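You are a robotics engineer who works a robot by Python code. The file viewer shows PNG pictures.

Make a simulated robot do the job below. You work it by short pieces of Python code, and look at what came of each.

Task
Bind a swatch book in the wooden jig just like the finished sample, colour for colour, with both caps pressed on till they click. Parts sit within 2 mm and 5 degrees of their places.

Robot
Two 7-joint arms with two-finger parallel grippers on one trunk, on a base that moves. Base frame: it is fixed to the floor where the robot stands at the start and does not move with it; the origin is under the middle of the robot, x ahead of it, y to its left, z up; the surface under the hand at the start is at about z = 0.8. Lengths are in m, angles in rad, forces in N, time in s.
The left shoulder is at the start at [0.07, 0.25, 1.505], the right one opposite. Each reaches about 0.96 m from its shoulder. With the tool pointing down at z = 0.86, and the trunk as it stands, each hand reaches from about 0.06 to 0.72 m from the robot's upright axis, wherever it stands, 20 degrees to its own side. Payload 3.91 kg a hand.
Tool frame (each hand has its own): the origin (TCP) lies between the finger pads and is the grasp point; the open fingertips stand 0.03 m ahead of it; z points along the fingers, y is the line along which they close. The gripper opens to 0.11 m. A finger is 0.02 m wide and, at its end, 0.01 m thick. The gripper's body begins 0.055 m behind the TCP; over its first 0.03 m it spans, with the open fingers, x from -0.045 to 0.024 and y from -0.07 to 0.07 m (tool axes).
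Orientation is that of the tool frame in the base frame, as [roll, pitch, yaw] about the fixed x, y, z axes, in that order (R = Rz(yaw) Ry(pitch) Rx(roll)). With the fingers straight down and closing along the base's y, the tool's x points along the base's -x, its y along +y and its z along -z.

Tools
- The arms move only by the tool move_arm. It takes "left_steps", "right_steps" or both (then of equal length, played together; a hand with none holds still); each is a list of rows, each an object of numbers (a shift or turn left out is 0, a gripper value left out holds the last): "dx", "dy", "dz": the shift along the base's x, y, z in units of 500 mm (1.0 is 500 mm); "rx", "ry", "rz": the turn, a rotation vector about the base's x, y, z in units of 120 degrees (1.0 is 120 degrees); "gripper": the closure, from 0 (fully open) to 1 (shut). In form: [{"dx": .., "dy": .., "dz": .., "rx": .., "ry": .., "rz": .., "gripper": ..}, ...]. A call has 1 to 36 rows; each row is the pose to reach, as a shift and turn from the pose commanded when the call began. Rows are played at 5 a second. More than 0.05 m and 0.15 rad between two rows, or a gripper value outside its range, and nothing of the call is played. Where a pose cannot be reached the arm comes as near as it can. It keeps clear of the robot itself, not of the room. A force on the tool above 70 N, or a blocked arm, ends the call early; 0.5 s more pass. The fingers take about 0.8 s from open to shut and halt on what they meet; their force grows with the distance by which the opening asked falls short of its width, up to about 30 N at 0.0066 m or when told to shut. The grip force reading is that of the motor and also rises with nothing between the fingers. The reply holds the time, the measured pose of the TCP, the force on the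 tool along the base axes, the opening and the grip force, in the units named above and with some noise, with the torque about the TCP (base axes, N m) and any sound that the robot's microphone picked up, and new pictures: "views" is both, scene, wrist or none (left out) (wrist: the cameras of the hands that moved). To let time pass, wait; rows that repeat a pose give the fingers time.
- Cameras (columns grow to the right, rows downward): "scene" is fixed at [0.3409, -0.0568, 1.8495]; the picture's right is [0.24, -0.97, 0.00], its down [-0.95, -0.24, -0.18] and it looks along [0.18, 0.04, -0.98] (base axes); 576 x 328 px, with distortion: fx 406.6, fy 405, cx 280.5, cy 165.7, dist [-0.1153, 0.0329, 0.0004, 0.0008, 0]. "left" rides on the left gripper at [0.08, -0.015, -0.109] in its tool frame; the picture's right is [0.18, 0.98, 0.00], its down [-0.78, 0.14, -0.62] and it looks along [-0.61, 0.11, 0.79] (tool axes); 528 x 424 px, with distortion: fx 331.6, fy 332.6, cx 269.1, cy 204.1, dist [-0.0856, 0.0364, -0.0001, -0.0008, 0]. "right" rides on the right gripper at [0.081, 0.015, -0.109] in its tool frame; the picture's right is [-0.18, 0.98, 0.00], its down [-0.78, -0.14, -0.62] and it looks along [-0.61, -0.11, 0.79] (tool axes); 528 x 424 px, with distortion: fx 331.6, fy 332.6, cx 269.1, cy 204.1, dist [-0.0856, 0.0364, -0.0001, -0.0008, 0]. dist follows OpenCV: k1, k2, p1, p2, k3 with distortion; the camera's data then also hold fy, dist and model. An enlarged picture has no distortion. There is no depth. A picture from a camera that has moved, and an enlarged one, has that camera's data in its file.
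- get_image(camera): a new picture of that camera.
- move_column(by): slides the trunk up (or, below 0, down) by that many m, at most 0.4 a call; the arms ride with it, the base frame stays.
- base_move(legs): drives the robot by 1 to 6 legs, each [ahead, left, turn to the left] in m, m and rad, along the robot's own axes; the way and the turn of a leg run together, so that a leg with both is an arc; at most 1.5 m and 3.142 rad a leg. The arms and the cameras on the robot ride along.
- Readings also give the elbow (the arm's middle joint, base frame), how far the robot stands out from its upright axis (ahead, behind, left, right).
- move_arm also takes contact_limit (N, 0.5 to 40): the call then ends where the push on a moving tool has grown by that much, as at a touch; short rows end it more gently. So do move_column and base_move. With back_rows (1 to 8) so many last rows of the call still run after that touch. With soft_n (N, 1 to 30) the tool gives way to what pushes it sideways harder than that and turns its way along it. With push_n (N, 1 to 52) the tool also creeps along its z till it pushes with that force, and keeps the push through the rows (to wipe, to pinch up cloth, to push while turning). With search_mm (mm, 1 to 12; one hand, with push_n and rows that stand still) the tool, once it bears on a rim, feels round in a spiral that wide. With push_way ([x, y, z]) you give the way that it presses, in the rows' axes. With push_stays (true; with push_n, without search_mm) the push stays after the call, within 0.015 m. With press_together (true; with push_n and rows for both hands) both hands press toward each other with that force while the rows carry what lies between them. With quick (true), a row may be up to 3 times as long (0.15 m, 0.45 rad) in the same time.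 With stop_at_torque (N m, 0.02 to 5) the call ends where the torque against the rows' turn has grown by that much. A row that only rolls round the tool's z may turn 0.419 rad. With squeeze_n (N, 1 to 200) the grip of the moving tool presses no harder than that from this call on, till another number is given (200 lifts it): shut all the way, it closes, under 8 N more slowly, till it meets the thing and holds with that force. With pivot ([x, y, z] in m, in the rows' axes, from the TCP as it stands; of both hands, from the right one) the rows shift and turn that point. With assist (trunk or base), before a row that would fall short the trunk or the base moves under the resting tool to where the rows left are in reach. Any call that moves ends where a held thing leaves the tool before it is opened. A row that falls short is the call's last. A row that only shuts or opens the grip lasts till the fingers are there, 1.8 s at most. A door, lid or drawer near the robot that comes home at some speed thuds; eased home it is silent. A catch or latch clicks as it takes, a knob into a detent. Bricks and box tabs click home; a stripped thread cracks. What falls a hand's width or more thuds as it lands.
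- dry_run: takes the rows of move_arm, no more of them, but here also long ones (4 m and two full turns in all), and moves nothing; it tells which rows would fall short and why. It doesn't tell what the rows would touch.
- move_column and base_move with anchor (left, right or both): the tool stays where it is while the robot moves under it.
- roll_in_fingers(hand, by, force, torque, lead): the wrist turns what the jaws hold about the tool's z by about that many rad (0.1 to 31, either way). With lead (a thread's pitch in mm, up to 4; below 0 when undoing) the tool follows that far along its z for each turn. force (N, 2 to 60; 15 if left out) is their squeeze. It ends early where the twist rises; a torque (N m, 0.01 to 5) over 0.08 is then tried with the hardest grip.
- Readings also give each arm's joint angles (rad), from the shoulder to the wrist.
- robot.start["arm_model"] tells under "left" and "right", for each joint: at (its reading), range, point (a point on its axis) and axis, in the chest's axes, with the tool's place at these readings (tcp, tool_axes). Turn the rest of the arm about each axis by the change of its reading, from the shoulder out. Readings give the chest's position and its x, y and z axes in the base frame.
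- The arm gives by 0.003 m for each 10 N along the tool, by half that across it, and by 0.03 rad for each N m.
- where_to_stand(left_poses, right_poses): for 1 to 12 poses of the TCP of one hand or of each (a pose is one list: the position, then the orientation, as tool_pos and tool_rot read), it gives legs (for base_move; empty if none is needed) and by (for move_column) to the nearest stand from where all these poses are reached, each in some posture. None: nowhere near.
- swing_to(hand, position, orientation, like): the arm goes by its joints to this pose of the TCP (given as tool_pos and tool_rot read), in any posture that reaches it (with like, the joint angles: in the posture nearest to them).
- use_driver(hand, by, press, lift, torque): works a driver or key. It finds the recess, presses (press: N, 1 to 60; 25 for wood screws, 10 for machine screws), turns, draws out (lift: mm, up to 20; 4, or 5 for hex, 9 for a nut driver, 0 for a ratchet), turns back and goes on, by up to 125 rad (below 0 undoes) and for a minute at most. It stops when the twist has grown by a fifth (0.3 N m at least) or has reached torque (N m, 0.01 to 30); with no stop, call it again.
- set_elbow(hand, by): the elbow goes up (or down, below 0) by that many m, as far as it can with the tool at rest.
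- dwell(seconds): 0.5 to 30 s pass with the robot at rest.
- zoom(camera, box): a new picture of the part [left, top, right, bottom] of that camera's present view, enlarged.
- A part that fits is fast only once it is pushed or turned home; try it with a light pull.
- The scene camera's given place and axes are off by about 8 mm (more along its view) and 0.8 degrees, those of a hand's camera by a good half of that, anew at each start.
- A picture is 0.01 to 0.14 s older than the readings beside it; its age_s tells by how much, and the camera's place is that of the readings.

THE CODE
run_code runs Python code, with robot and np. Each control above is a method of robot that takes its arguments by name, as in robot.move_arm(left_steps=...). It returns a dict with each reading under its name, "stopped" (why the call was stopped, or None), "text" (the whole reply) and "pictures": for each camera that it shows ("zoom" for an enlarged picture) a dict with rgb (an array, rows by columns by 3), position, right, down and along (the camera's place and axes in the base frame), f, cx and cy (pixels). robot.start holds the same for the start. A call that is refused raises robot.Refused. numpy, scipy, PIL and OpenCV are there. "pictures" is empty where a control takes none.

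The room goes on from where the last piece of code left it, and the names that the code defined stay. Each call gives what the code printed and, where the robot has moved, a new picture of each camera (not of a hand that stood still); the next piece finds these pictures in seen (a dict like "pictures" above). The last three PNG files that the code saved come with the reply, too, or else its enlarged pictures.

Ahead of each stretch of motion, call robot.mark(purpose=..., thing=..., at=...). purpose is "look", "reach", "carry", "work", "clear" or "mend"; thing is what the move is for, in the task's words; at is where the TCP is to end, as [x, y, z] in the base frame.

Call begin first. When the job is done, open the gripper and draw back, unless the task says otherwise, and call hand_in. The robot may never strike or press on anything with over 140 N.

Request:
begin()

```text
The code runs in /workdir/runs/start0.
time: 0.0
left_tool_pos: [0.6346, 0.1902, 1.0658]
left_tool_rot: [-3.142, -0.003, -3.141]
left_contact_force: [-0.2, 0.5, -1.0]
left_ft_torque: [0.02, 0.0, 0.01]
left_width: 0.1103
left_finger_force: 0.0
left_joint angles: [0.759, 0.447, -0.901, 1.396, 0.826, -1.635, 0.672]
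left_elbow: [0.3289, 0.4105, 1.2459]
right_tool_pos: [0.4944, -0.2631, 1.0725]
right_tool_rot: [-3.141, -0.002, 3.141]
right_contact_force: [-0.1, -0.2, 0.1]
right_ft_torque: [0.05, -0.01, -0.01]
right_width: 0.11
right_finger_force: 0.1
right_joint angles: [0.175, 0.251, -0.171, 1.89, 0.304, -2.004, 0.262]
right_elbow: [0.156, -0.3472, 1.1257]
trunk travel left (down, up): [-0.94, 0.0]
robot x, y, heading: [-0.0039, -0.0036, 0.006]
stands out: [0.69, 0.29, 0.496, 0.414]
chest position: [0.0048, 0.0006, 1.5048]
chest axes: [[1.0, 0.0, -0.0035], [0.0, 1.0, 0.0], [0.0035, 0.0, 1.0]]
at 0 s; pictures: scene, right, left
```

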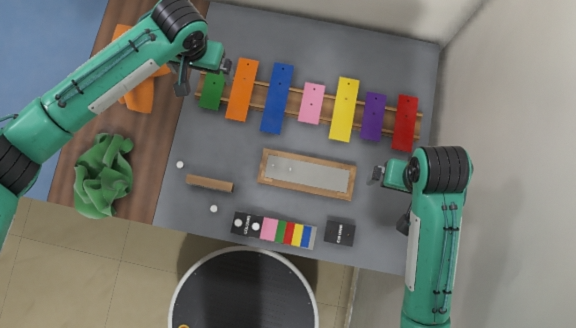

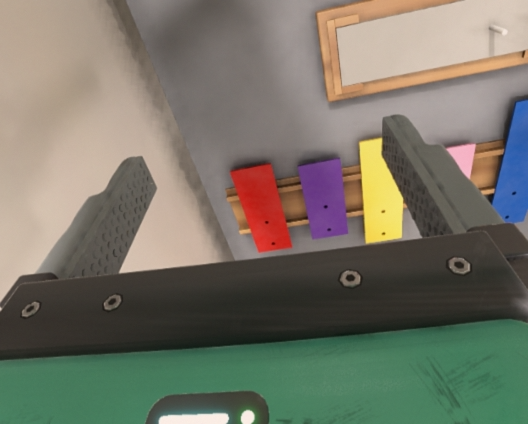

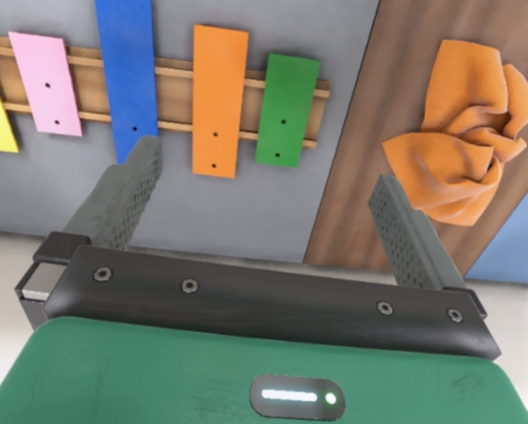

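```python
from PIL import Image
import cv2
print(robot.start.keys())
print(robot.start['text'])
def sv(p,name):
    Image.fromarray(p['rgb']).save(name)
def info(p):
    print({k:(v if k!='rgb' else v.shape) for k,v in p.items()})
for k,p in robot.start['pictures'].items(): info(p)
Z={}
def zm(cam,box,name):
    r=robot.zoom(camera=cam,box=box)
    p=r['pictures']['zoom']; sv(p,name+'.png'); Z[name]=p
    return p
info(zm('scene',[220,195,370,260],'sample'))
zm('scene',[245,135,370,210],'jig')
zm('scene',[185,45,435,165],'rack')
```

```text
dict_keys(['stopped', 'text', 'time', 'left_tool_pos', 'left_tool_rot', 'left_contact_force', 'left_ft_torque', 'left_width', 'left_finger_force', 'left_joint angles', 'left_elbow', 'right_tool_pos', 'right_tool_rot', 'right_contact_force', 'right_ft_torque', 'right_width', 'right_finger_force', 'right_joint angles', 'right_elbow', 'trunk travel left (down, up)', 'robot x, y, heading', 'stands out', 'chest position', 'chest axes', 'pictures', 'arm_model'])
time: 0.0
left_tool_pos: [0.6346, 0.1902, 1.0658]
left_tool_rot: [-3.142, -0.003, -3.141]
left_contact_force: [-0.2, 0.5, -1.0]
left_ft_torque: [0.02, 0.0, 0.01]
left_width: 0.1103
left_finger_force: 0.0
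left_joint angles: [0.759, 0.447, -0.901, 1.396, 0.826, -1.635, 0.672]
left_elbow: [0.3289, 0.4105, 1.2459]
right_tool_pos: [0.4944, -0.2631, 1.0725]
right_tool_rot: [-3.141, -0.002, 3.141]
right_contact_force: [-0.1, -0.2, 0.1]
right_ft_torque: [0.05, -0.01, -0.01]
right_width: 0.11
right_finger_force: 0.1
right_joint angles: [0.175, 0.251, -0.171, 1.89, 0.304, -2.004, 0.262]
right_elbow: [0.156, -0.3472, 1.1257]
trunk travel left (down, up): [-0.94, 0.0]
robot x, y, heading: [-0.0039, -0.0036, 0.006]
stands out: [0.69, 0.29, 0.496, 0.414]
chest position: [0.0048, 0.0006, 1.5048]
chest axes: [[1.0, 0.0, -0.0035], [0.0, 1.0, 0.0], [0.0035, 0.0, 1.0]]
{'position': array([ 0.3409, -0.0568,  1.8495]), 'right': array([ 0.2419, -0.9703,  0.    ]), 'down': array([-0.9542, -0.2379, -0.1815]), 'along': array([ 0.1761,  0.0439, -0.9834]), 'f': 406.6, 'cx': 280.5, 'cy': 165.7, 'fy': 405.0, 'dist': array([-0.1153,  0.0329,  0.0004,  0.0008,  0.    ]), 'model': 'radial', 'age_s': 0.093, 'rgb': (328, 576, 3)}
{'position': array([ 0.4139, -0.2484,  1.1807]), 'right': array([1.777e-01, 9.841e-01, 1.000e-04]), 'down': array([ 0.7767, -0.1404,  0.614 ]), 'along': array([ 0.6042, -0.109 , -0.7893]), 'f': 331.6, 'cx': 269.1, 'cy': 204.1, 'fy': 332.6, 'dist': array([-0.0856,  0.0364, -0.0001, -0.0008,  0.    ]), 'model': 'radial', 'age_s': 0.032, 'rgb': (424, 528, 3)}
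{'position': array([0.5544, 0.1752, 1.1728]), 'right': array([-0.178 ,  0.9841, -0.001 ]), 'down': array([0.7756, 0.1408, 0.6152]), 'along': array([ 0.6055,  0.1087, -0.7883]), 'f': 331.6, 'cx': 269.1, 'cy': 204.1, 'fy': 332.6, 'dist': array([-0.0856,  0.0364, -0.0001, -0.0008,  0.    ]), 'model': 'radial', 'age_s': 0.019, 'rgb': (424, 528, 3)}
{'position': array([ 0.3409, -0.0568,  1.8495]), 'right': array([ 0.2419, -0.9703,  0.    ]), 'down': array([-0.9542, -0.2379, -0.1815]), 'along': array([ 0.1761,  0.0439, -0.9834]), 'f': 1545.7, 'cx': 232.1, 'cy': -74.9, 'age_s': 0.093, 'rgb': (326, 576, 3)}
at 0 s; pictures: sample.png, jig.png, rack.png
```

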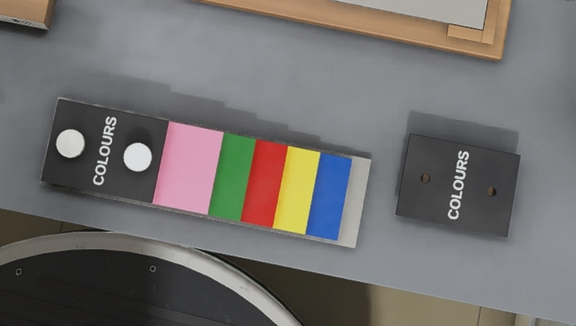

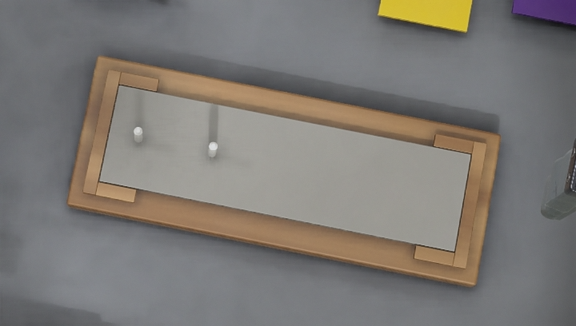

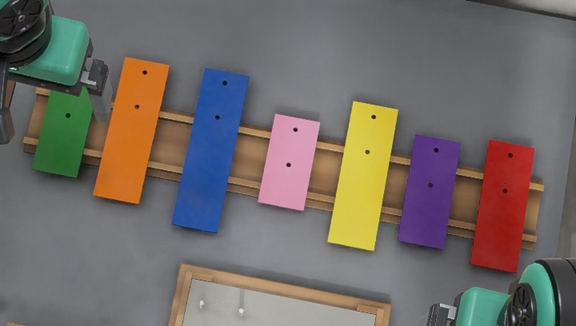

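```python
zm('scene',[165,150,255,220],'caps')
zm('scene',[225,205,300,248],'sample2')
zm('scene',[305,208,375,254],'cover')
```

```text
at 0 s; pictures: caps.png, sample2.png, cover.png
```

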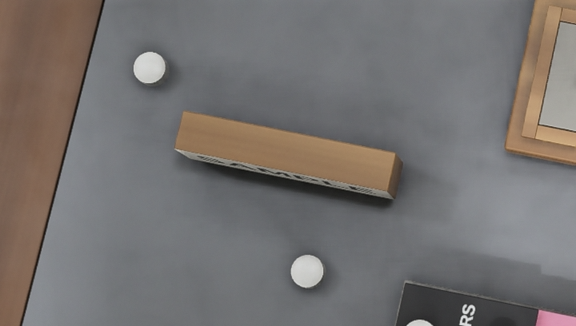

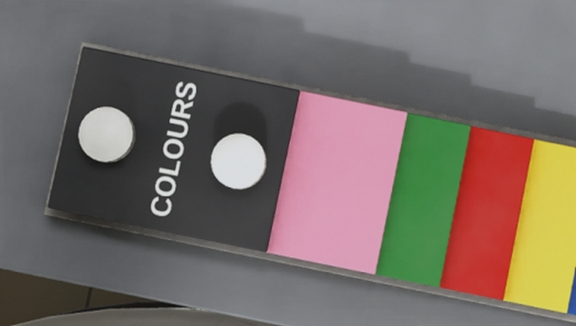

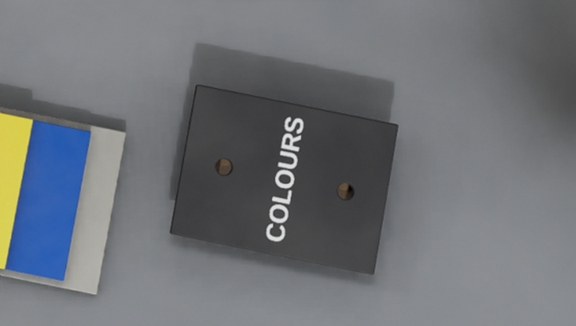

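```python
zm('right',[300,0,528,130],'rjig')
zm('right',[210,120,420,280],'rrack')
zm('left',[160,10,350,190],'lrack')
```

```text
at 0 s; pictures: rjig.png, rrack.png, lrack.png
```

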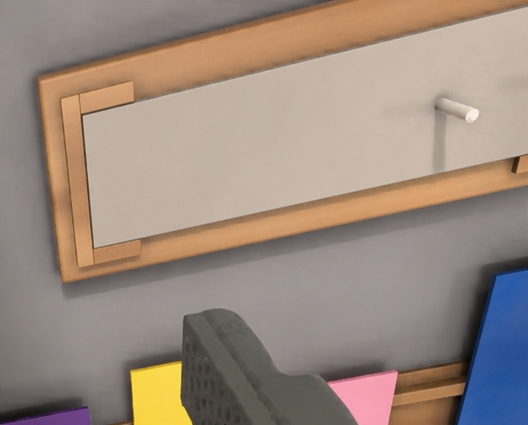

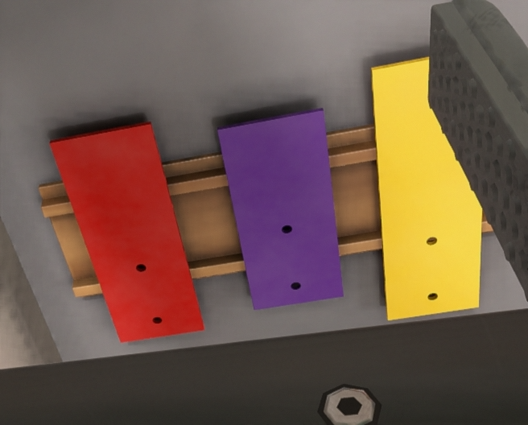

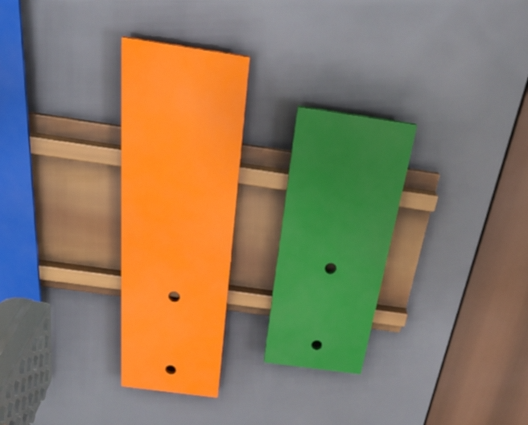

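```python
from scipy.spatial.transform import Rotation as Rot
def axes(p):
    R=np.array([p['right'],p['down'],p['along']],float).T
    u,s,vt=np.linalg.svd(R); return u@vt
def Kof(p):
    return np.array([[p['f'],0,p['cx']],[0,p.get('fy',p['f']),p['cy']],[0,0,1.]])
def ray(p,uv):
    uv=np.array(uv,float).reshape(-1,1,2)
    n=cv2.undistortPoints(uv,Kof(p),np.array(p.get('dist',np.zeros(5)),float)).reshape(-1,2)
    d=np.c_[n,np.ones(len(n))]@axes(p).T
    return d/np.linalg.norm(d,axis=1)[:,None]
def onz(p,uv,z):
    d=ray(p,uv); o=np.array(p['position'])
    return np.squeeze(o+d*((z-o[2])/d[:,2])[:,None])
def proj(p,X):
    X=np.array(X,float).reshape(-1,3)
    c=(X-p['position'])@axes(p)
    uv,_=cv2.projectPoints(c,np.zeros(3),np.zeros(3),Kof(p),np.array(p.get('dist',np.zeros(5)),float))
    return np.squeeze(uv)
def tri(obs):
    A=np.zeros((3,3));b=np.zeros(3)
    for p,uv in obs:
        d=ray(p,uv)[0];M=np.eye(3)-np.outer(d,d);A+=M;b+=M@p['position']
    X=np.linalg.solve(A,b)
    res=[np.linalg.norm(np.cross(X-p['position'],ray(p,uv)[0])) for p,uv in obs]
    return X.round(4),np.round(res,4)
np.set_printoptions(precision=4,suppress=True,linewidth=160)
print('red h1',tri([(Z['rack'],(510.5,155)),(Z['rrack'],(157,320))]))
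print('red h2',tri([(Z['rack'],(505,190.5)),(Z['rrack'],(141,267.5))]))
print('yel h1',tri([(Z['rack'],(373.5,117)),(Z['rrack'],(432.5,296))]))
print('yel h2',tri([(Z['rack'],(367,152)),(Z['rrack'],(432,240.5))]))
print('or h1',tri([(Z['rack'],(144.5,72.5)),(Z['lrack'],(170.5,369))]))
print('or h2',tri([(Z['rack'],(136.5,106.5)),(Z['lrack'],(174,296.5))]))
print('gr h2',tri([(Z['rack'],(68,115.5)),(Z['lrack'],(330.5,268.5))]))
print('post2 top',tri([(Z['jig'],(212.5,146.5)),(Z['rjig'],(472,115))]))
print('post2 base',tri([(Z['jig'],(213,153)),(Z['rjig'],(441,104))]))
print('back corner',tri([(Z['jig'],(471,154.5)),(Z['rjig'],(94,248))]),tri([(Z['jig'],(455,251)),(Z['rjig'],(83,115))]))
for n,uvs,z in [('jig',[(119,86),(471,154.5),(455,251),(100,181)],0.81),('cover',[(196,86),(397,124),(374,274),(170,233),(224,166.5),(345.5,191)],0.82),('caps',[(149,67),(307,271),(184,112),(395,153),(388,192),(176,149)],0.81),('sample',[(59,97),(371,159),(355,247),(41,183),(70,143),(137,157)],0.82)]:
    print(n,onz(Z[n],uvs,z))
print(robot.start['arm_model'])
```

```text
red h1 (array([ 0.795 , -0.3094,  0.7896]), array([0.001, 0.001]))
red h2 (array([ 0.7507, -0.3121,  0.7859]), array([0.0009, 0.0009]))
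yel h1 (array([ 0.7965, -0.1346,  0.8003]), array([0.0016, 0.0016]))
yel h2 (array([ 0.7512, -0.1363,  0.7994]), array([0.002, 0.002]))
or h1 (array([0.7798, 0.145 , 0.8164]), array([0.0007, 0.0007]))
or h2 (array([0.7363, 0.1434, 0.8156]), array([0.001, 0.001]))
gr h2 (array([0.7029, 0.2178, 0.8242]), array([0.0015, 0.0015]))
post2 top (array([ 0.5145, -0.0367,  0.8416]), array([0.0052, 0.0052]))
post2 base (array([ 0.5142, -0.0375,  0.8195]), array([0.0057, 0.0057]))
back corner (array([ 0.5571, -0.1887,  0.7963]), array([0.0044, 0.0044])) (array([ 0.4934, -0.1916,  0.8062]), array([0.0061, 0.0061]))
jig [[ 0.5478  0.027   0.81  ]
 [ 0.5582 -0.1891  0.81  ]
 [ 0.4989 -0.1922  0.81  ]
 [ 0.4886  0.0236  0.81  ]]
cover [[ 0.4174 -0.1588  0.82  ]
 [ 0.4217 -0.2323  0.82  ]
 [ 0.3676 -0.2354  0.82  ]
 [ 0.364  -0.1613  0.82  ]
 [ 0.3917 -0.175   0.82  ]
 [ 0.3938 -0.2193  0.82  ]]
caps [[0.4666 0.2465 0.81  ]
 [0.3773 0.1284 0.81  ]
 [0.4466 0.22   0.81  ]
 [0.4529 0.0984 0.81  ]
 [0.4307 0.0964 0.81  ]
 [0.4253 0.2184 0.81  ]]
sample [[ 0.3849  0.0726  0.82  ]
 [ 0.3953 -0.1376  0.82  ]
 [ 0.3375 -0.1403  0.82  ]
 [ 0.3277  0.0693  0.82  ]
 [ 0.3575  0.0576  0.82  ]
 [ 0.3593  0.0124  0.82  ]]
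{'left': {'at': [0.75939, 0.44628, -0.90059, 1.39644, 0.82502, -1.6352, 0.67213], 'range': [[-1.15192, 2.96706], [-0.40143, 2.56563], [-2.56563, 2.56563], [0.03491, 2.51327], [-2.86234, 2.86234], [-2.00713, 2.00713], [-3.00197, 3.00197]], 'point': [[0.0648, 0.1744, 0.0006], [0.0648, 0.25, 0.0006], [0.1396, 0.3018, -0.0777], [0.3278, 0.4085, -0.2565], [0.4301, 0.3459, -0.2619], [0.6265, 0.1895, -0.2446], [0.6268, 0.1896, -0.2996]], 'axis': [[0.0, -1.0, 0.0], [0.7228, 0.0, 0.691], [-0.6233, -0.4317, 0.652], [-0.3812, -0.5603, -0.7354], [-0.7805, 0.6213, -0.0688], [-0.6226, -0.7825, -0.0038], [-0.0059, -0.0002, 1.0]], 'slides': [False, False, False, False, False, False, False], 'tcp': [0.6276, 0.1896, -0.4346], 'tool_axes': [[-1.0, -0.0001, -0.0059], [-0.0001, 1.0, 0.0002], [0.0059, 0.0002, -1.0]]}, 'right': {'at': [0.17506, 0.25185, -0.17139, 1.88949, 0.30351, -2.00416, 0.26197], 'range': [[-1.15192, 2.96706], [-0.40143, 2.56563], [-2.56563, 2.56563], [0.03491, 2.51327], [-2.86234, 2.86234], [-2.00713, 2.00713], [-3.00197, 3.00197]], 'point': [[0.0648, -0.1744, 0.0006], [0.0648, -0.25, 0.0006], [0.0854, -0.2799, -0.1138], [0.1531, -0.3464, -0.378], [0.266, -0.3223, -0.345], [0.486, -0.2632, -0.238], [0.4863, -0.2632, -0.293]], 'axis': [[0.0, -1.0, 0.0], [-0.9841, 0.0, -0.1776], [0.172, -0.2492, -0.9531], [0.1243, -0.9543, 0.2719], [0.8742, 0.235, 0.425], [0.2589, -0.9659, 0.0015], [0.0059, 0.0, -1.0]], 'slides': [False, False, False, False, False, False, False], 'tcp': [0.4871, -0.2632, -0.428], 'tool_axes': [[-1.0, 0.0, -0.0059], [0.0, 1.0, 0.0], [0.0059, 0.0, -1.0]]}}
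at 0 s; pictures: none, as the robot has not moved
```

```python
import time
t=time.time()
info(zm('right',[440,0,528,70],'a'))
zm('left',[245,105,325,169],'b')
zm('right',[90,145,190,225],'c')
print(time.time()-t)
for n in 'abc': print(Z[n]['position'],Z[n]['along'],Z[n]['f'])
```

```text
{'position': array([ 0.4139, -0.2484,  1.1807]), 'right': array([0.1777, 0.9841, 0.0001]), 'down': array([ 0.7767, -0.1404,  0.614 ]), 'along': array([ 0.6042, -0.109 , -0.7893]), 'f': 1815.2, 'cx': -967.8, 'cy': 1177.4, 'age_s': 0.032, 'rgb': (425, 528, 3)}
1.173980712890625
[ 0.4139 -0.2484  1.1807] [ 0.6042 -0.109  -0.7893] 1815.2
[0.5544 0.1752 1.1728] [ 0.6055  0.1087 -0.7883] 2168.0
[ 0.4139 -0.2484  1.1807] [ 0.6042 -0.109  -0.7893] 1684.4
at 0 s; pictures: a.png, b.png, c.png
```

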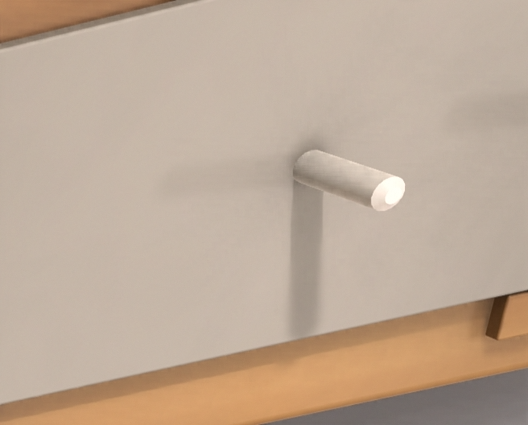

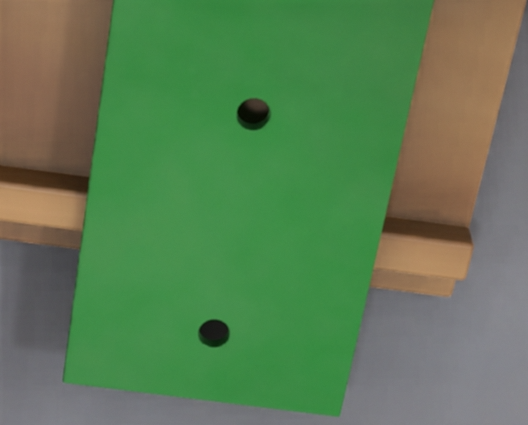

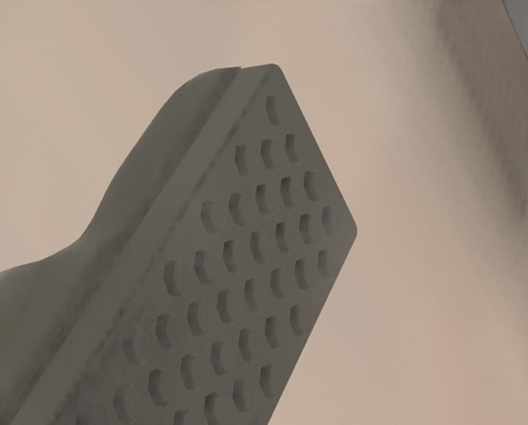

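```python
import pickle,os
M={}
def mosaic(cam,name,region=None,F=None,k=4.5):
    W,H=(576,328) if cam=='scene' else (528,424)
    if region is None: region=[150,40,440,265] if cam=='scene' else [0,0,528,300]
    bw,bh=W/k,H/k
    nx=int(np.ceil((region[2]-region[0]-bw)/(bw*0.85)))+1; ny=int(np.ceil((region[3]-region[1]-bh)/(bh*0.85)))+1
    tiles=[]
    for y in np.linspace(region[1],max(region[1],region[3]-bh),max(ny,1)):
        for x in np.linspace(region[0],max(region[0],region[2]-bw),max(nx,1)):
            r=robot.zoom(camera=cam,box=[int(x),int(y),min(W,int(x+bw)),min(H,int(y+bh))])
            tiles.append(r['pictures']['zoom'])
    if F is None: F=round((406.6 if cam=='scene' else 331.6)*k)
    ex=np.array([[(0-t['cx'])/t['f'],(0-t['cy'])/t['f'],(t['rgb'].shape[1]-t['cx'])/t['f'],(t['rgb'].shape[0]-t['cy'])/t['f']] for t in tiles])
    x0,y0=ex[:,0].min(),ex[:,1].min();x1,y1=ex[:,2].max(),ex[:,3].max()
    w,h=int((x1-x0)*F),int((y1-y0)*F);cx,cy=-x0*F,-y0*F
    acc=np.zeros((h,w,3),np.float32);wt=np.zeros((h,w),np.float32)
    for t in tiles:
        s=F/t['f'];A=np.array([[s,0,cx-s*t['cx']],[0,s,cy-s*t['cy']]])
        hh,ww=t['rgb'].shape[:2]
        m=np.outer(np.minimum(np.arange(hh),np.arange(hh)[::-1]).clip(0,30),np.minimum(np.arange(ww),np.arange(ww)[::-1]).clip(0,30)).astype(np.float32)
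        mm=cv2.warpAffine(m,A,(w,h))
        acc+=cv2.warpAffine(t['rgb'].astype(np.float32),A,(w,h),borderMode=cv2.BORDER_REPLICATE)*mm[...,None];wt+=mm
    img=(acc/np.maximum(wt,1e-6)[...,None]).clip(0,255).astype(np.uint8)
    p={kk:np.mean([t[kk] for t in tiles],0) for kk in ['position','right','down','along']}
    p.update(f=F,cx=cx,cy=cy,rgb=img,cam=cam,name=name,sd=np.std([np.r_[t['position'],t['along']] for t in tiles],0))
    M[name]=p
    pickle.dump(p,open(name+'.pkl','wb'))
    return p
t=time.time()
for cam,n in [('scene','S0'),('left','L0'),('right','R0')]:
    p=mosaic(cam,n,k=6 if cam=='scene' else 4.5); sv(p,n+'.png'); print(p['rgb'].shape,p['sd'],time.time()-t)
r=robot.get_image(camera='left');print(r['text'])
print(robot.where_to_stand(left_poses=[[0.745,0.05,0.845,np.pi,0,np.pi],[0.72,0.22,0.845,np.pi,0,np.pi],[0.52,-0.02,0.85,np.pi,0,-np.pi/2]],right_poses=[[0.745,-0.135,0.845,np.pi,0,np.pi],[0.745,-0.305,0.845,np.pi,0,np.pi],[0.52,-0.02,0.85,np.pi,0,-np.pi/2],[0.39,-0.2,0.85,np.pi,0,-np.pi/2]])['text'])
```

```text
(1391, 1794, 3) [0. 0. 0. 0. 0. 0.] 6.190433502197266
(1428, 2500, 3) [0. 0. 0. 0. 0. 0.] 14.988884925842285
(1428, 2500, 3) [0. 0. 0. 0. 0. 0.] 24.129424571990967
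taken
legs: [[0.225, 0.0, 0.0]]
by: -0.1
at 0 s; pictures: scene, S0.png
```

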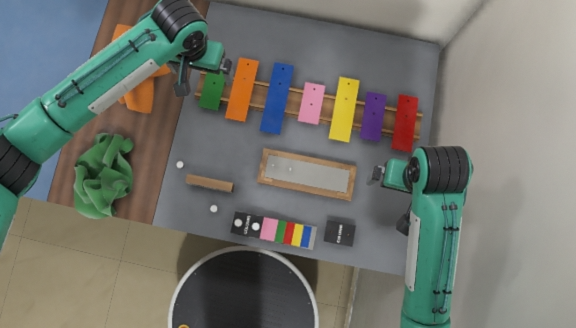

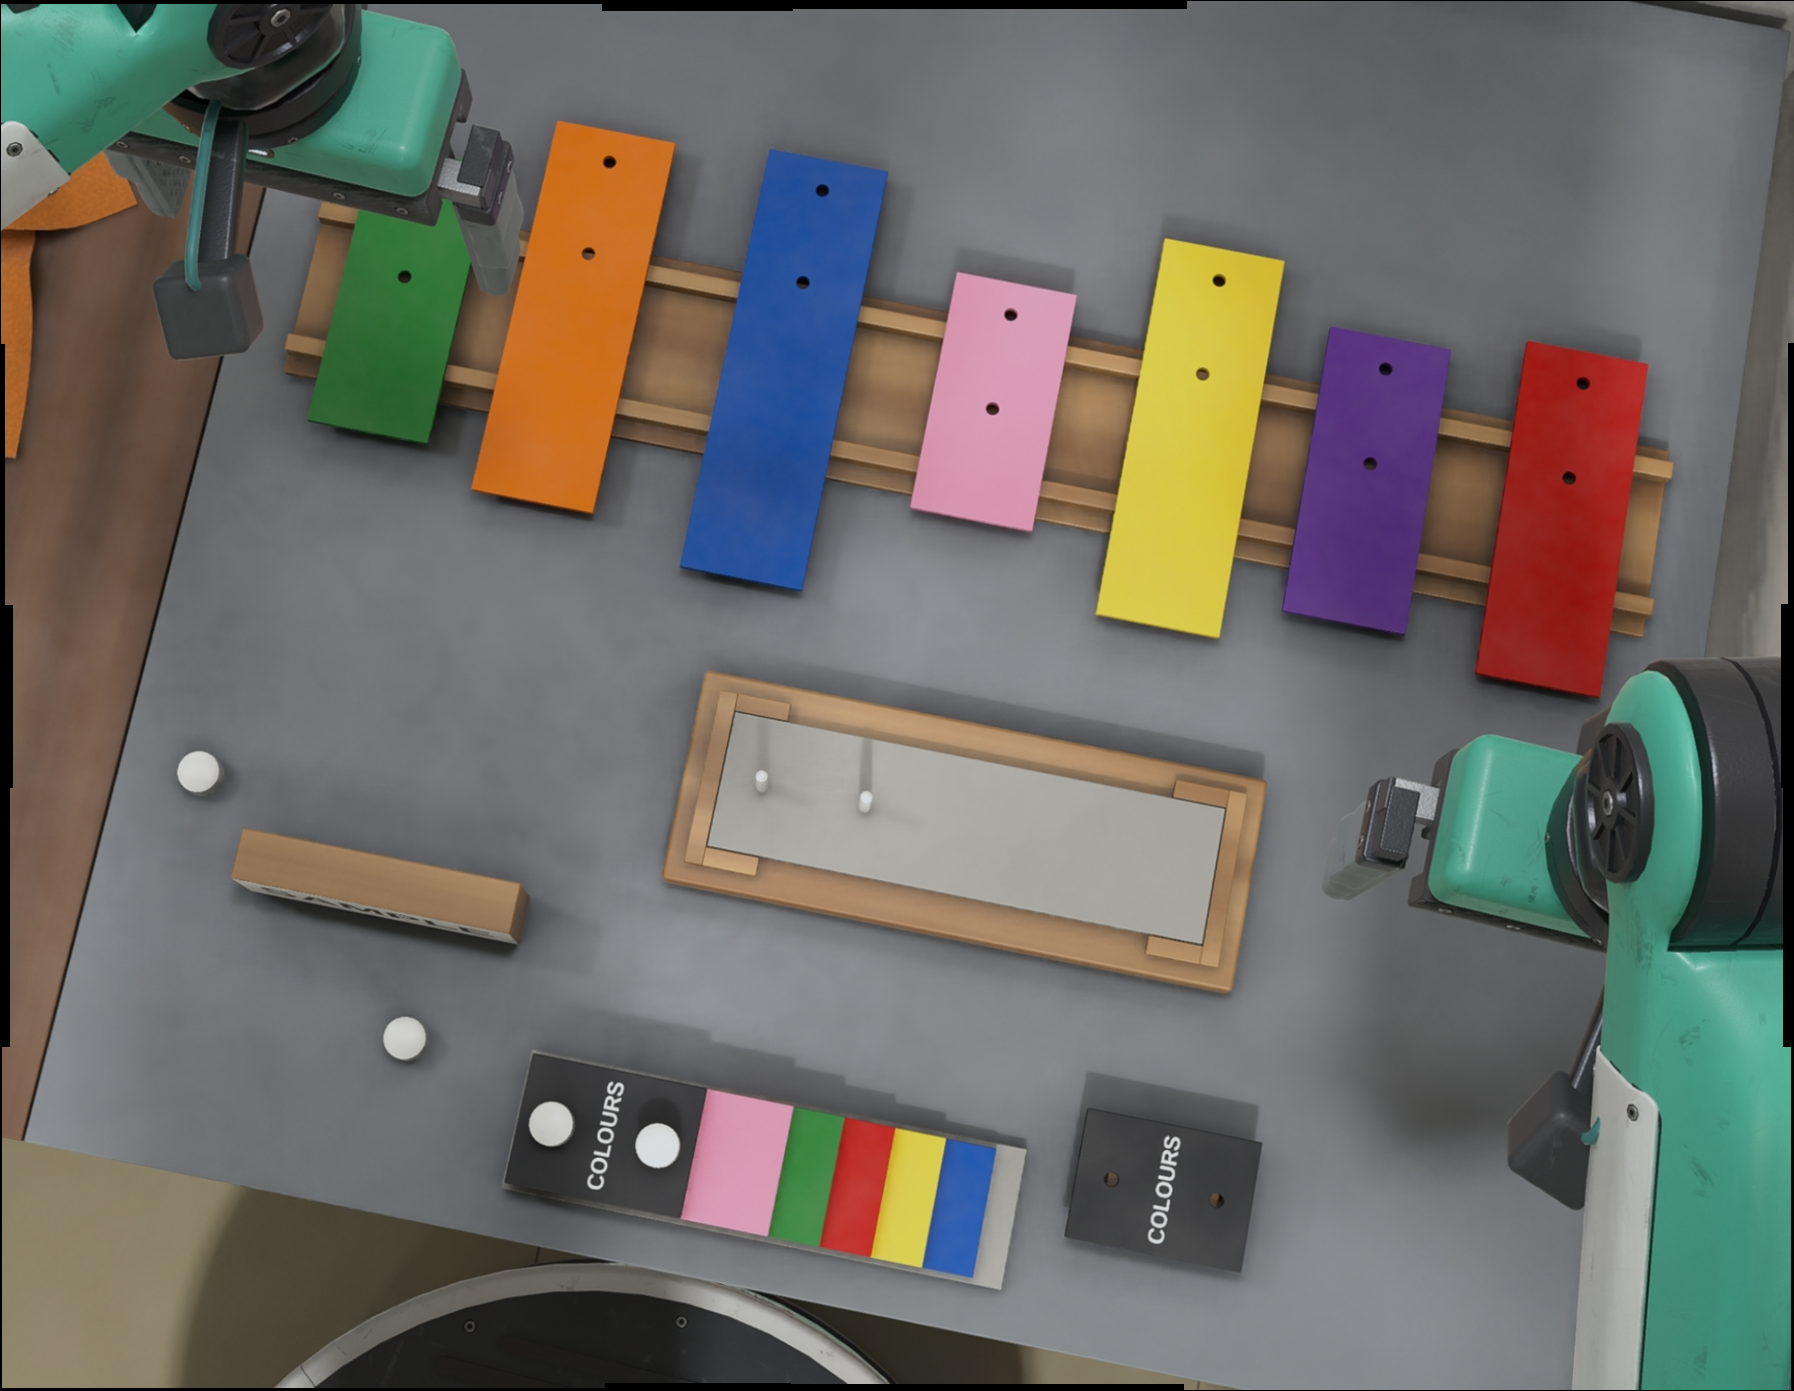

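View /workdir/runs/start0/L0.png

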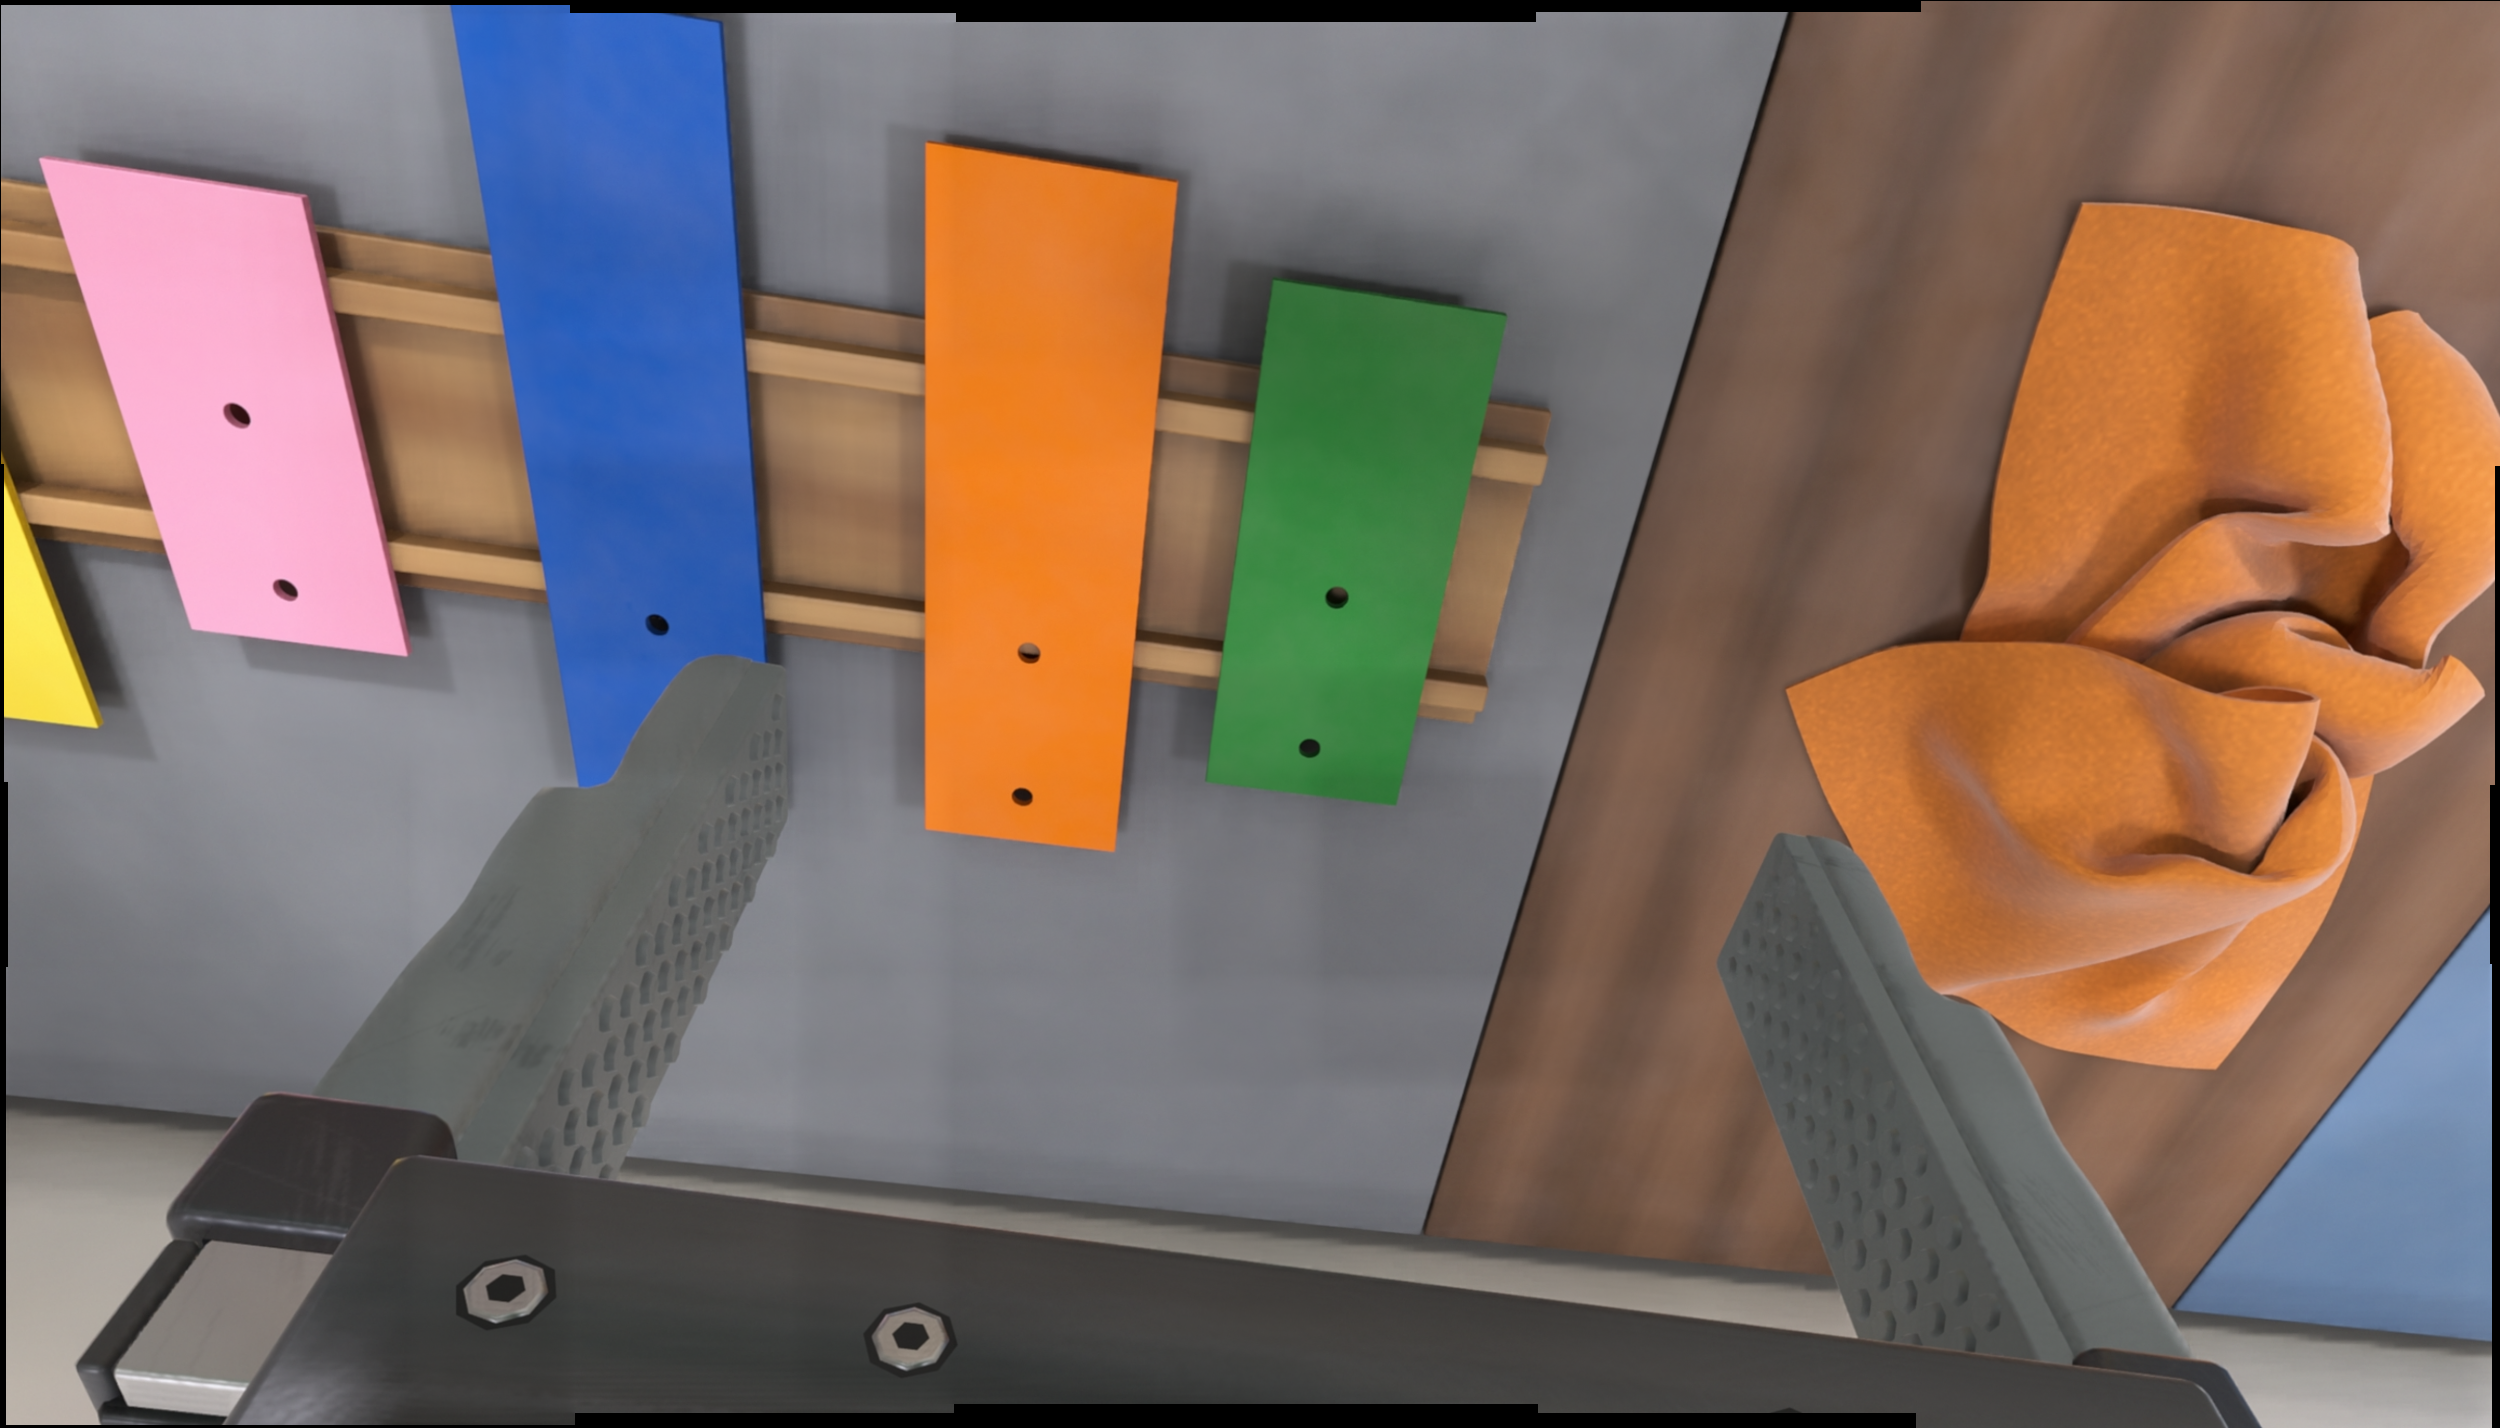

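View /workdir/runs/start0/R0.png

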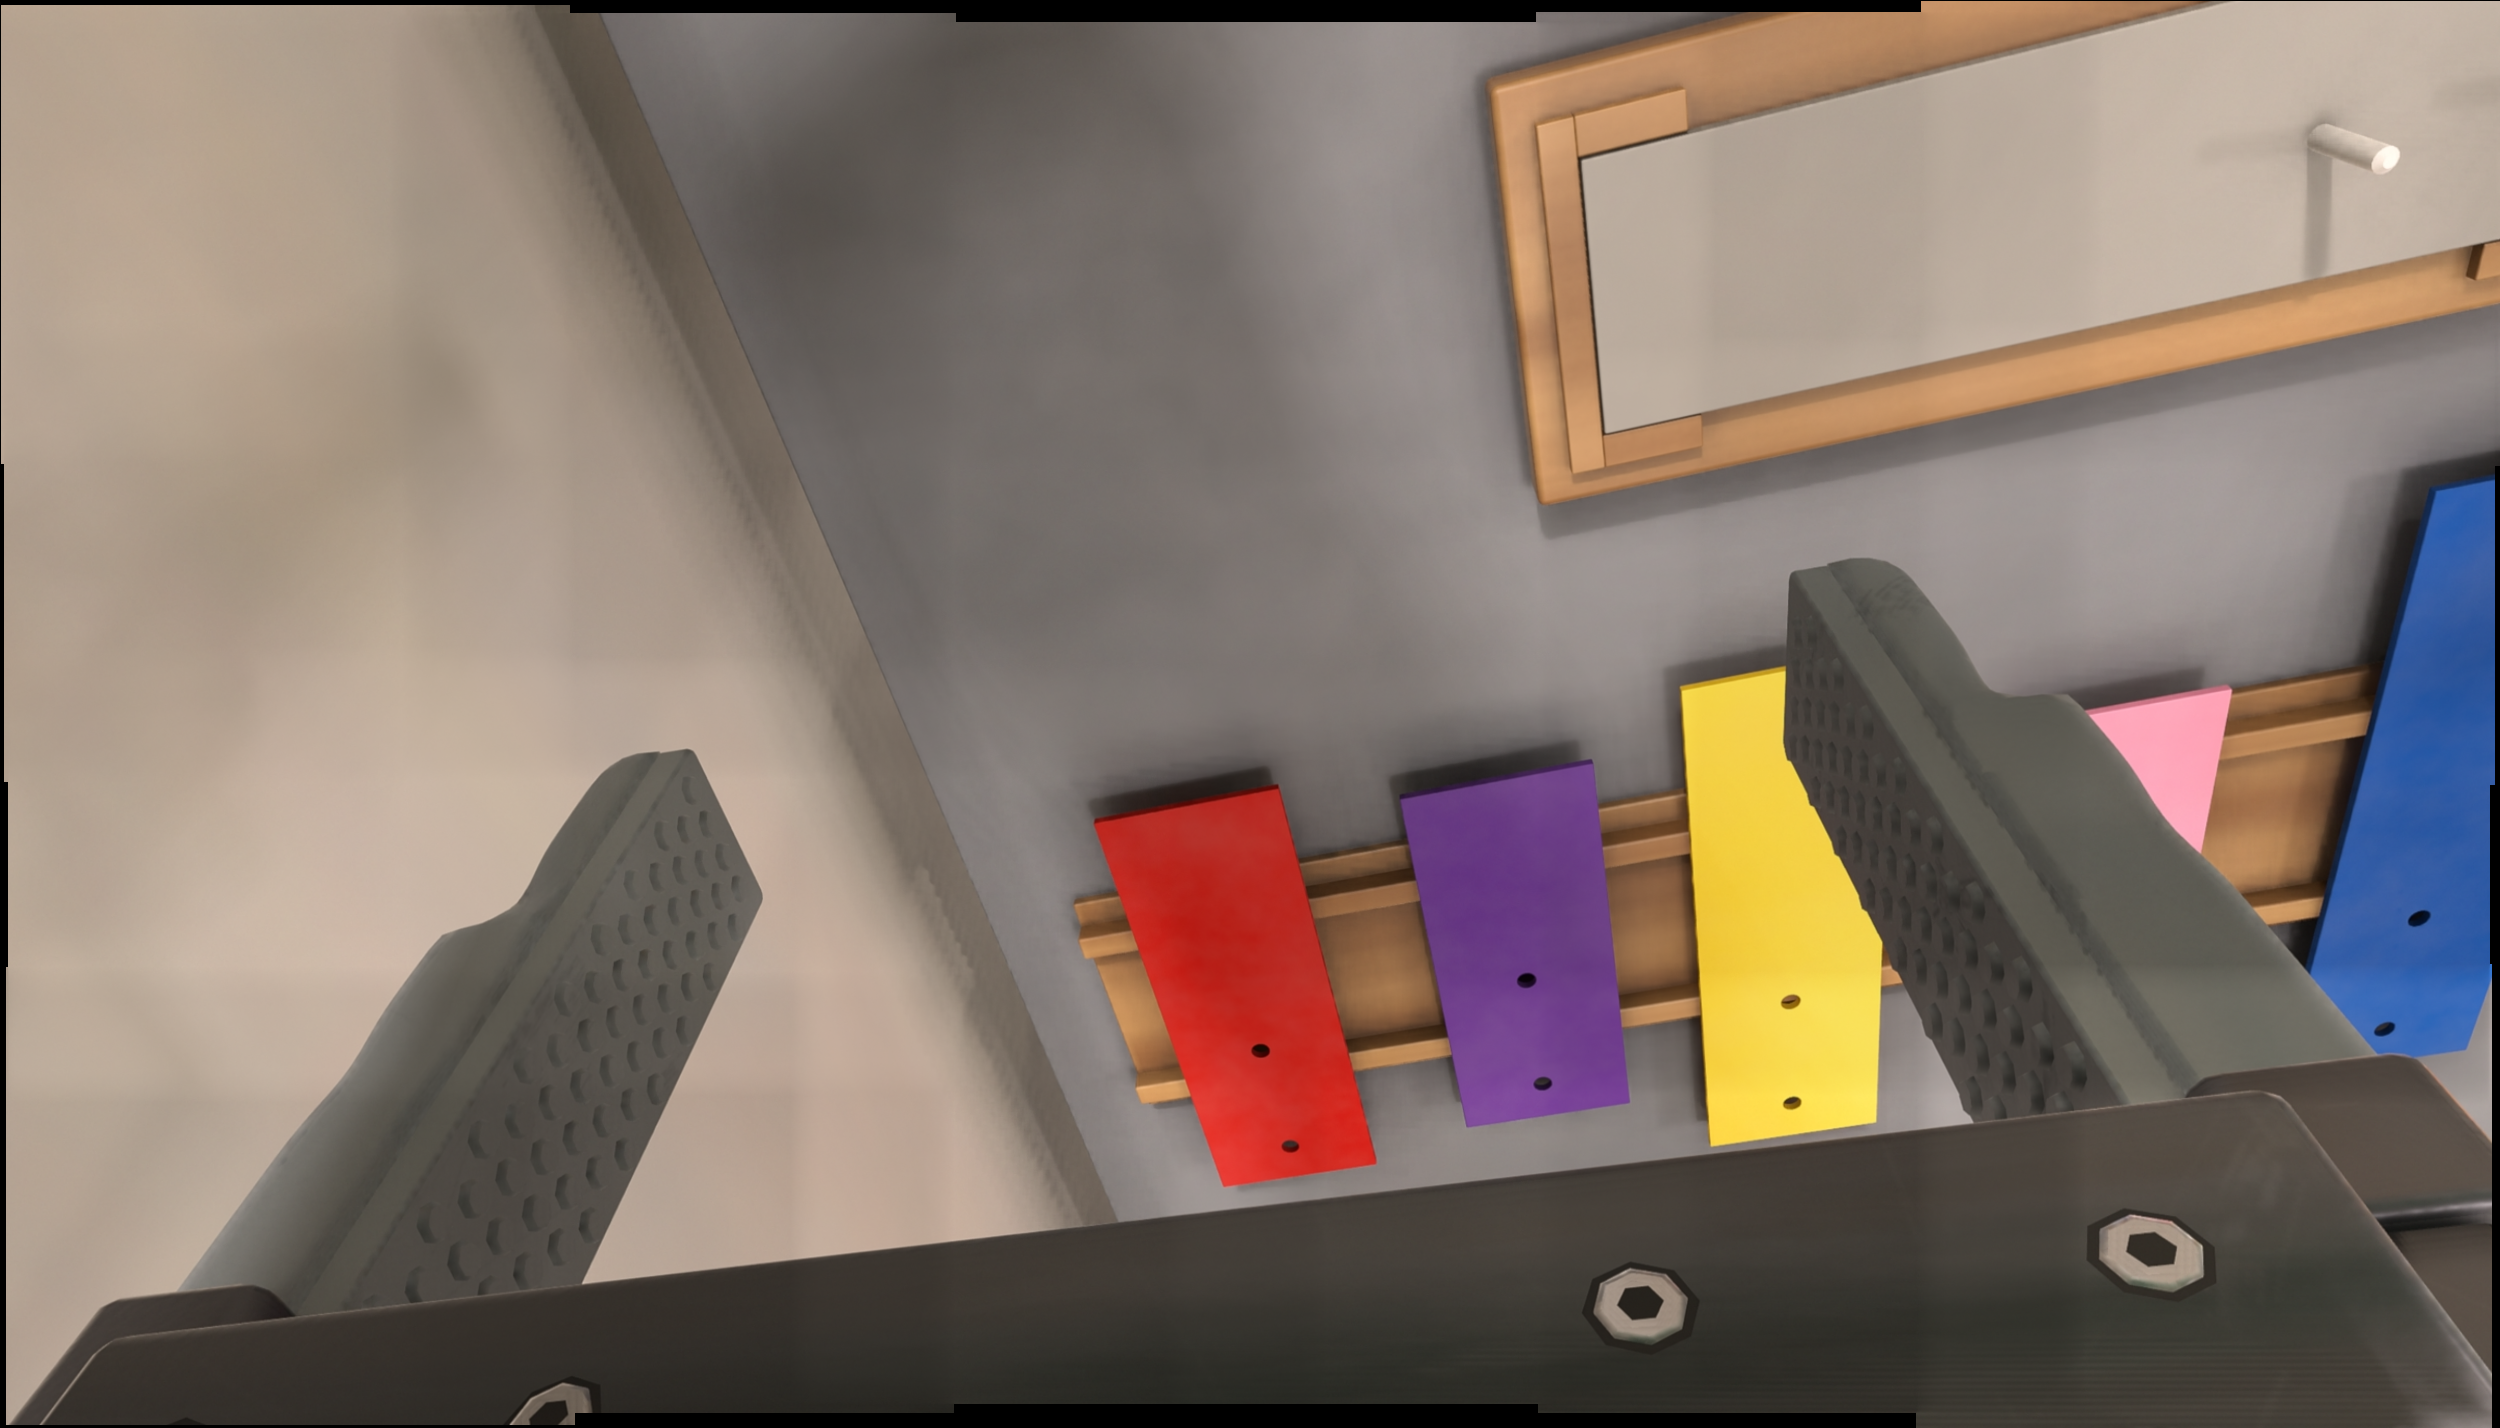

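```python
L=np.array(robot.start['left_tool_pos']);Rr=np.array(robot.start['right_tool_pos'])
def dr(hand,cur,tgt,rz=0):
    d=(np.array(tgt)-cur)/0.5
    r=robot.dry_run(**{hand+'_steps':[dict(dx=d[0],dy=d[1],dz=d[2],rz=rz/120)]})
    print(hand,tgt,rz,'->',r['text'])
for t in [(0.745,0.05,0.845),(0.70,0.05,0.845),(0.70,0.22,0.845)]: dr('left',L,t)
dr('left',L,(0.52,-0.02,0.85),90)
dr('left',L,(0.377,0.128,0.835),0)
for t in [(0.745,-0.135,0.845),(0.70,-0.135,0.845),(0.745,-0.305,0.845),(0.70,-0.04,0.845),(0.70,0.05,0.845),(0.69,0.22,0.845)]: dr('right',Rr,t)
dr('right',Rr,(0.52,-0.02,0.85),90)
dr('right',Rr,(0.39,-0.2,0.85),90)
```

```text
left (0.745, 0.05, 0.845) 0 -> left hand would fall short: row 1 (row 1: the arm is stretched; short by 0.088 m and 0.0 rad; the last pose is in reach with the trunk moved by -0.15 m; with assist the robot looks for a place from which the rows are in reach)
left (0.7, 0.05, 0.845) 0 -> left hand would fall short: row 1 (row 1: the arm is stretched; short by 0.049 m and 0.0 rad; the last pose is in reach with the trunk moved by -0.2 m; with assist the robot looks for a place from which the rows are in reach)
left (0.7, 0.22, 0.845) 0 -> left hand would fall short: row 1 (row 1: joint 4 at its end (1 is at the shoulder); short by 0.018 m and 0.0 rad; the last pose is in reach with the trunk moved by -0.15 m; with assist the robot looks for a place from which the rows are in reach)
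left (0.52, -0.02, 0.85) 90 -> every row is in reach
left (0.377, 0.128, 0.835) 0 -> every row is in reach
right (0.745, -0.135, 0.845) 0 -> right hand would fall short: row 1 (row 1: the arm is stretched; short by 0.061 m and 0.0 rad; the last pose is in reach with the trunk moved by -0.15 m; with assist the robot looks for a place from which the rows are in reach)
right (0.7, -0.135, 0.845) 0 -> right hand would fall short: row 1 (row 1: the arm is stretched; short by 0.024 m and 0.0 rad; the last pose is in reach with the trunk moved by -0.15 m; with assist the robot looks for a place from which the rows are in reach)
right (0.745, -0.305, 0.845) 0 -> right hand would fall short: row 1 (row 1: the arm is stretched; short by 0.052 m and 0.0 rad; the last pose is in reach with the trunk moved by -0.1 m; with assist the robot looks for a place from which the rows are in reach)
right (0.7, -0.04, 0.845) 0 -> right hand would fall short: row 1 (row 1: the arm is stretched; short by 0.044 m and 0.0 rad; the last pose is in reach with the trunk moved by -0.2 m; with assist the robot looks for a place from which the rows are in reach)
right (0.7, 0.05, 0.845) 0 -> right hand would fall short: row 1 (row 1: the arm is stretched; short by 0.077 m and 0.0 rad; the last pose is in reach with the trunk moved by -0.15 m; with assist the robot looks for a place from which the rows are in reach)
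right (0.69, 0.22, 0.845) 0 -> right hand would fall short: row 1 (row 1: the arm would meet the robot's body; short by 0.189 m and 0.0 rad; no clear posture reaches the last pose from here; it does with the base 0.2 m ahead and 0.0 to the left and the trunk moved by -0.15; with assist the robot looks for a place from which the rows are in reach)
right (0.52, -0.02, 0.85) 90 -> every row is in reach
right (0.39, -0.2, 0.85) 90 -> every row is in reach
at 0 s; pictures: scene
```

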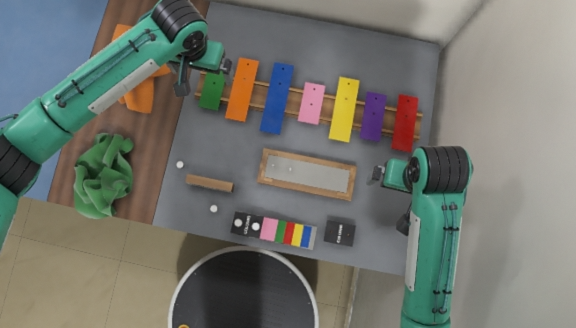

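```python
S=robot.start['pictures']['scene']
p=zm('scene',[300,170,576,328],'w1');p2=zm('scene',[340,0,576,140],'w2')
print(onz(S,[(358,270),(350,326),(366,272),(358,326)],0.0))
print(onz(M['S0'],[(1789,33),(1706,650),(24,1138),(265,190)],0.80))
print(onz(M['R0'],[(600,15),(1118,1220)],0.80), onz(M['R0'],[(535,15),(1080,1220)],0.80))
for z in (0.8,1.0,1.2,1.4):print(onz(S,[(445,45),(490,0)],z))
```

```text
[[ 0.2947 -0.4247  0.    ]
 [ 0.0482 -0.4443  0.    ]
 [ 0.2944 -0.4616  0.    ]
 [ 0.0563 -0.4787  0.    ]]
[[ 0.9803 -0.3667  0.8   ]
 [ 0.6812 -0.3814  0.8   ]
 [ 0.2974  0.2758  0.8   ]
 [ 0.735   0.297   0.8   ]]
[[ 0.4229 -0.3973  0.8   ]
 [ 0.8118 -0.3782  0.8   ]] [[ 0.4204 -0.4111  0.8   ]
 [ 0.8093 -0.3921  0.8   ]]
[[ 0.9851 -0.3812  0.8   ]
 [ 1.1715 -0.4951  0.8   ]]
[[ 0.8623 -0.3194  1.    ]
 [ 1.0132 -0.4115  1.    ]]
[[ 0.7396 -0.2576  1.2   ]
 [ 0.8549 -0.328   1.2   ]]
[[ 0.6168 -0.1958  1.4   ]
 [ 0.6966 -0.2445  1.4   ]]
at 0 s; pictures: w1.png, w2.png
```

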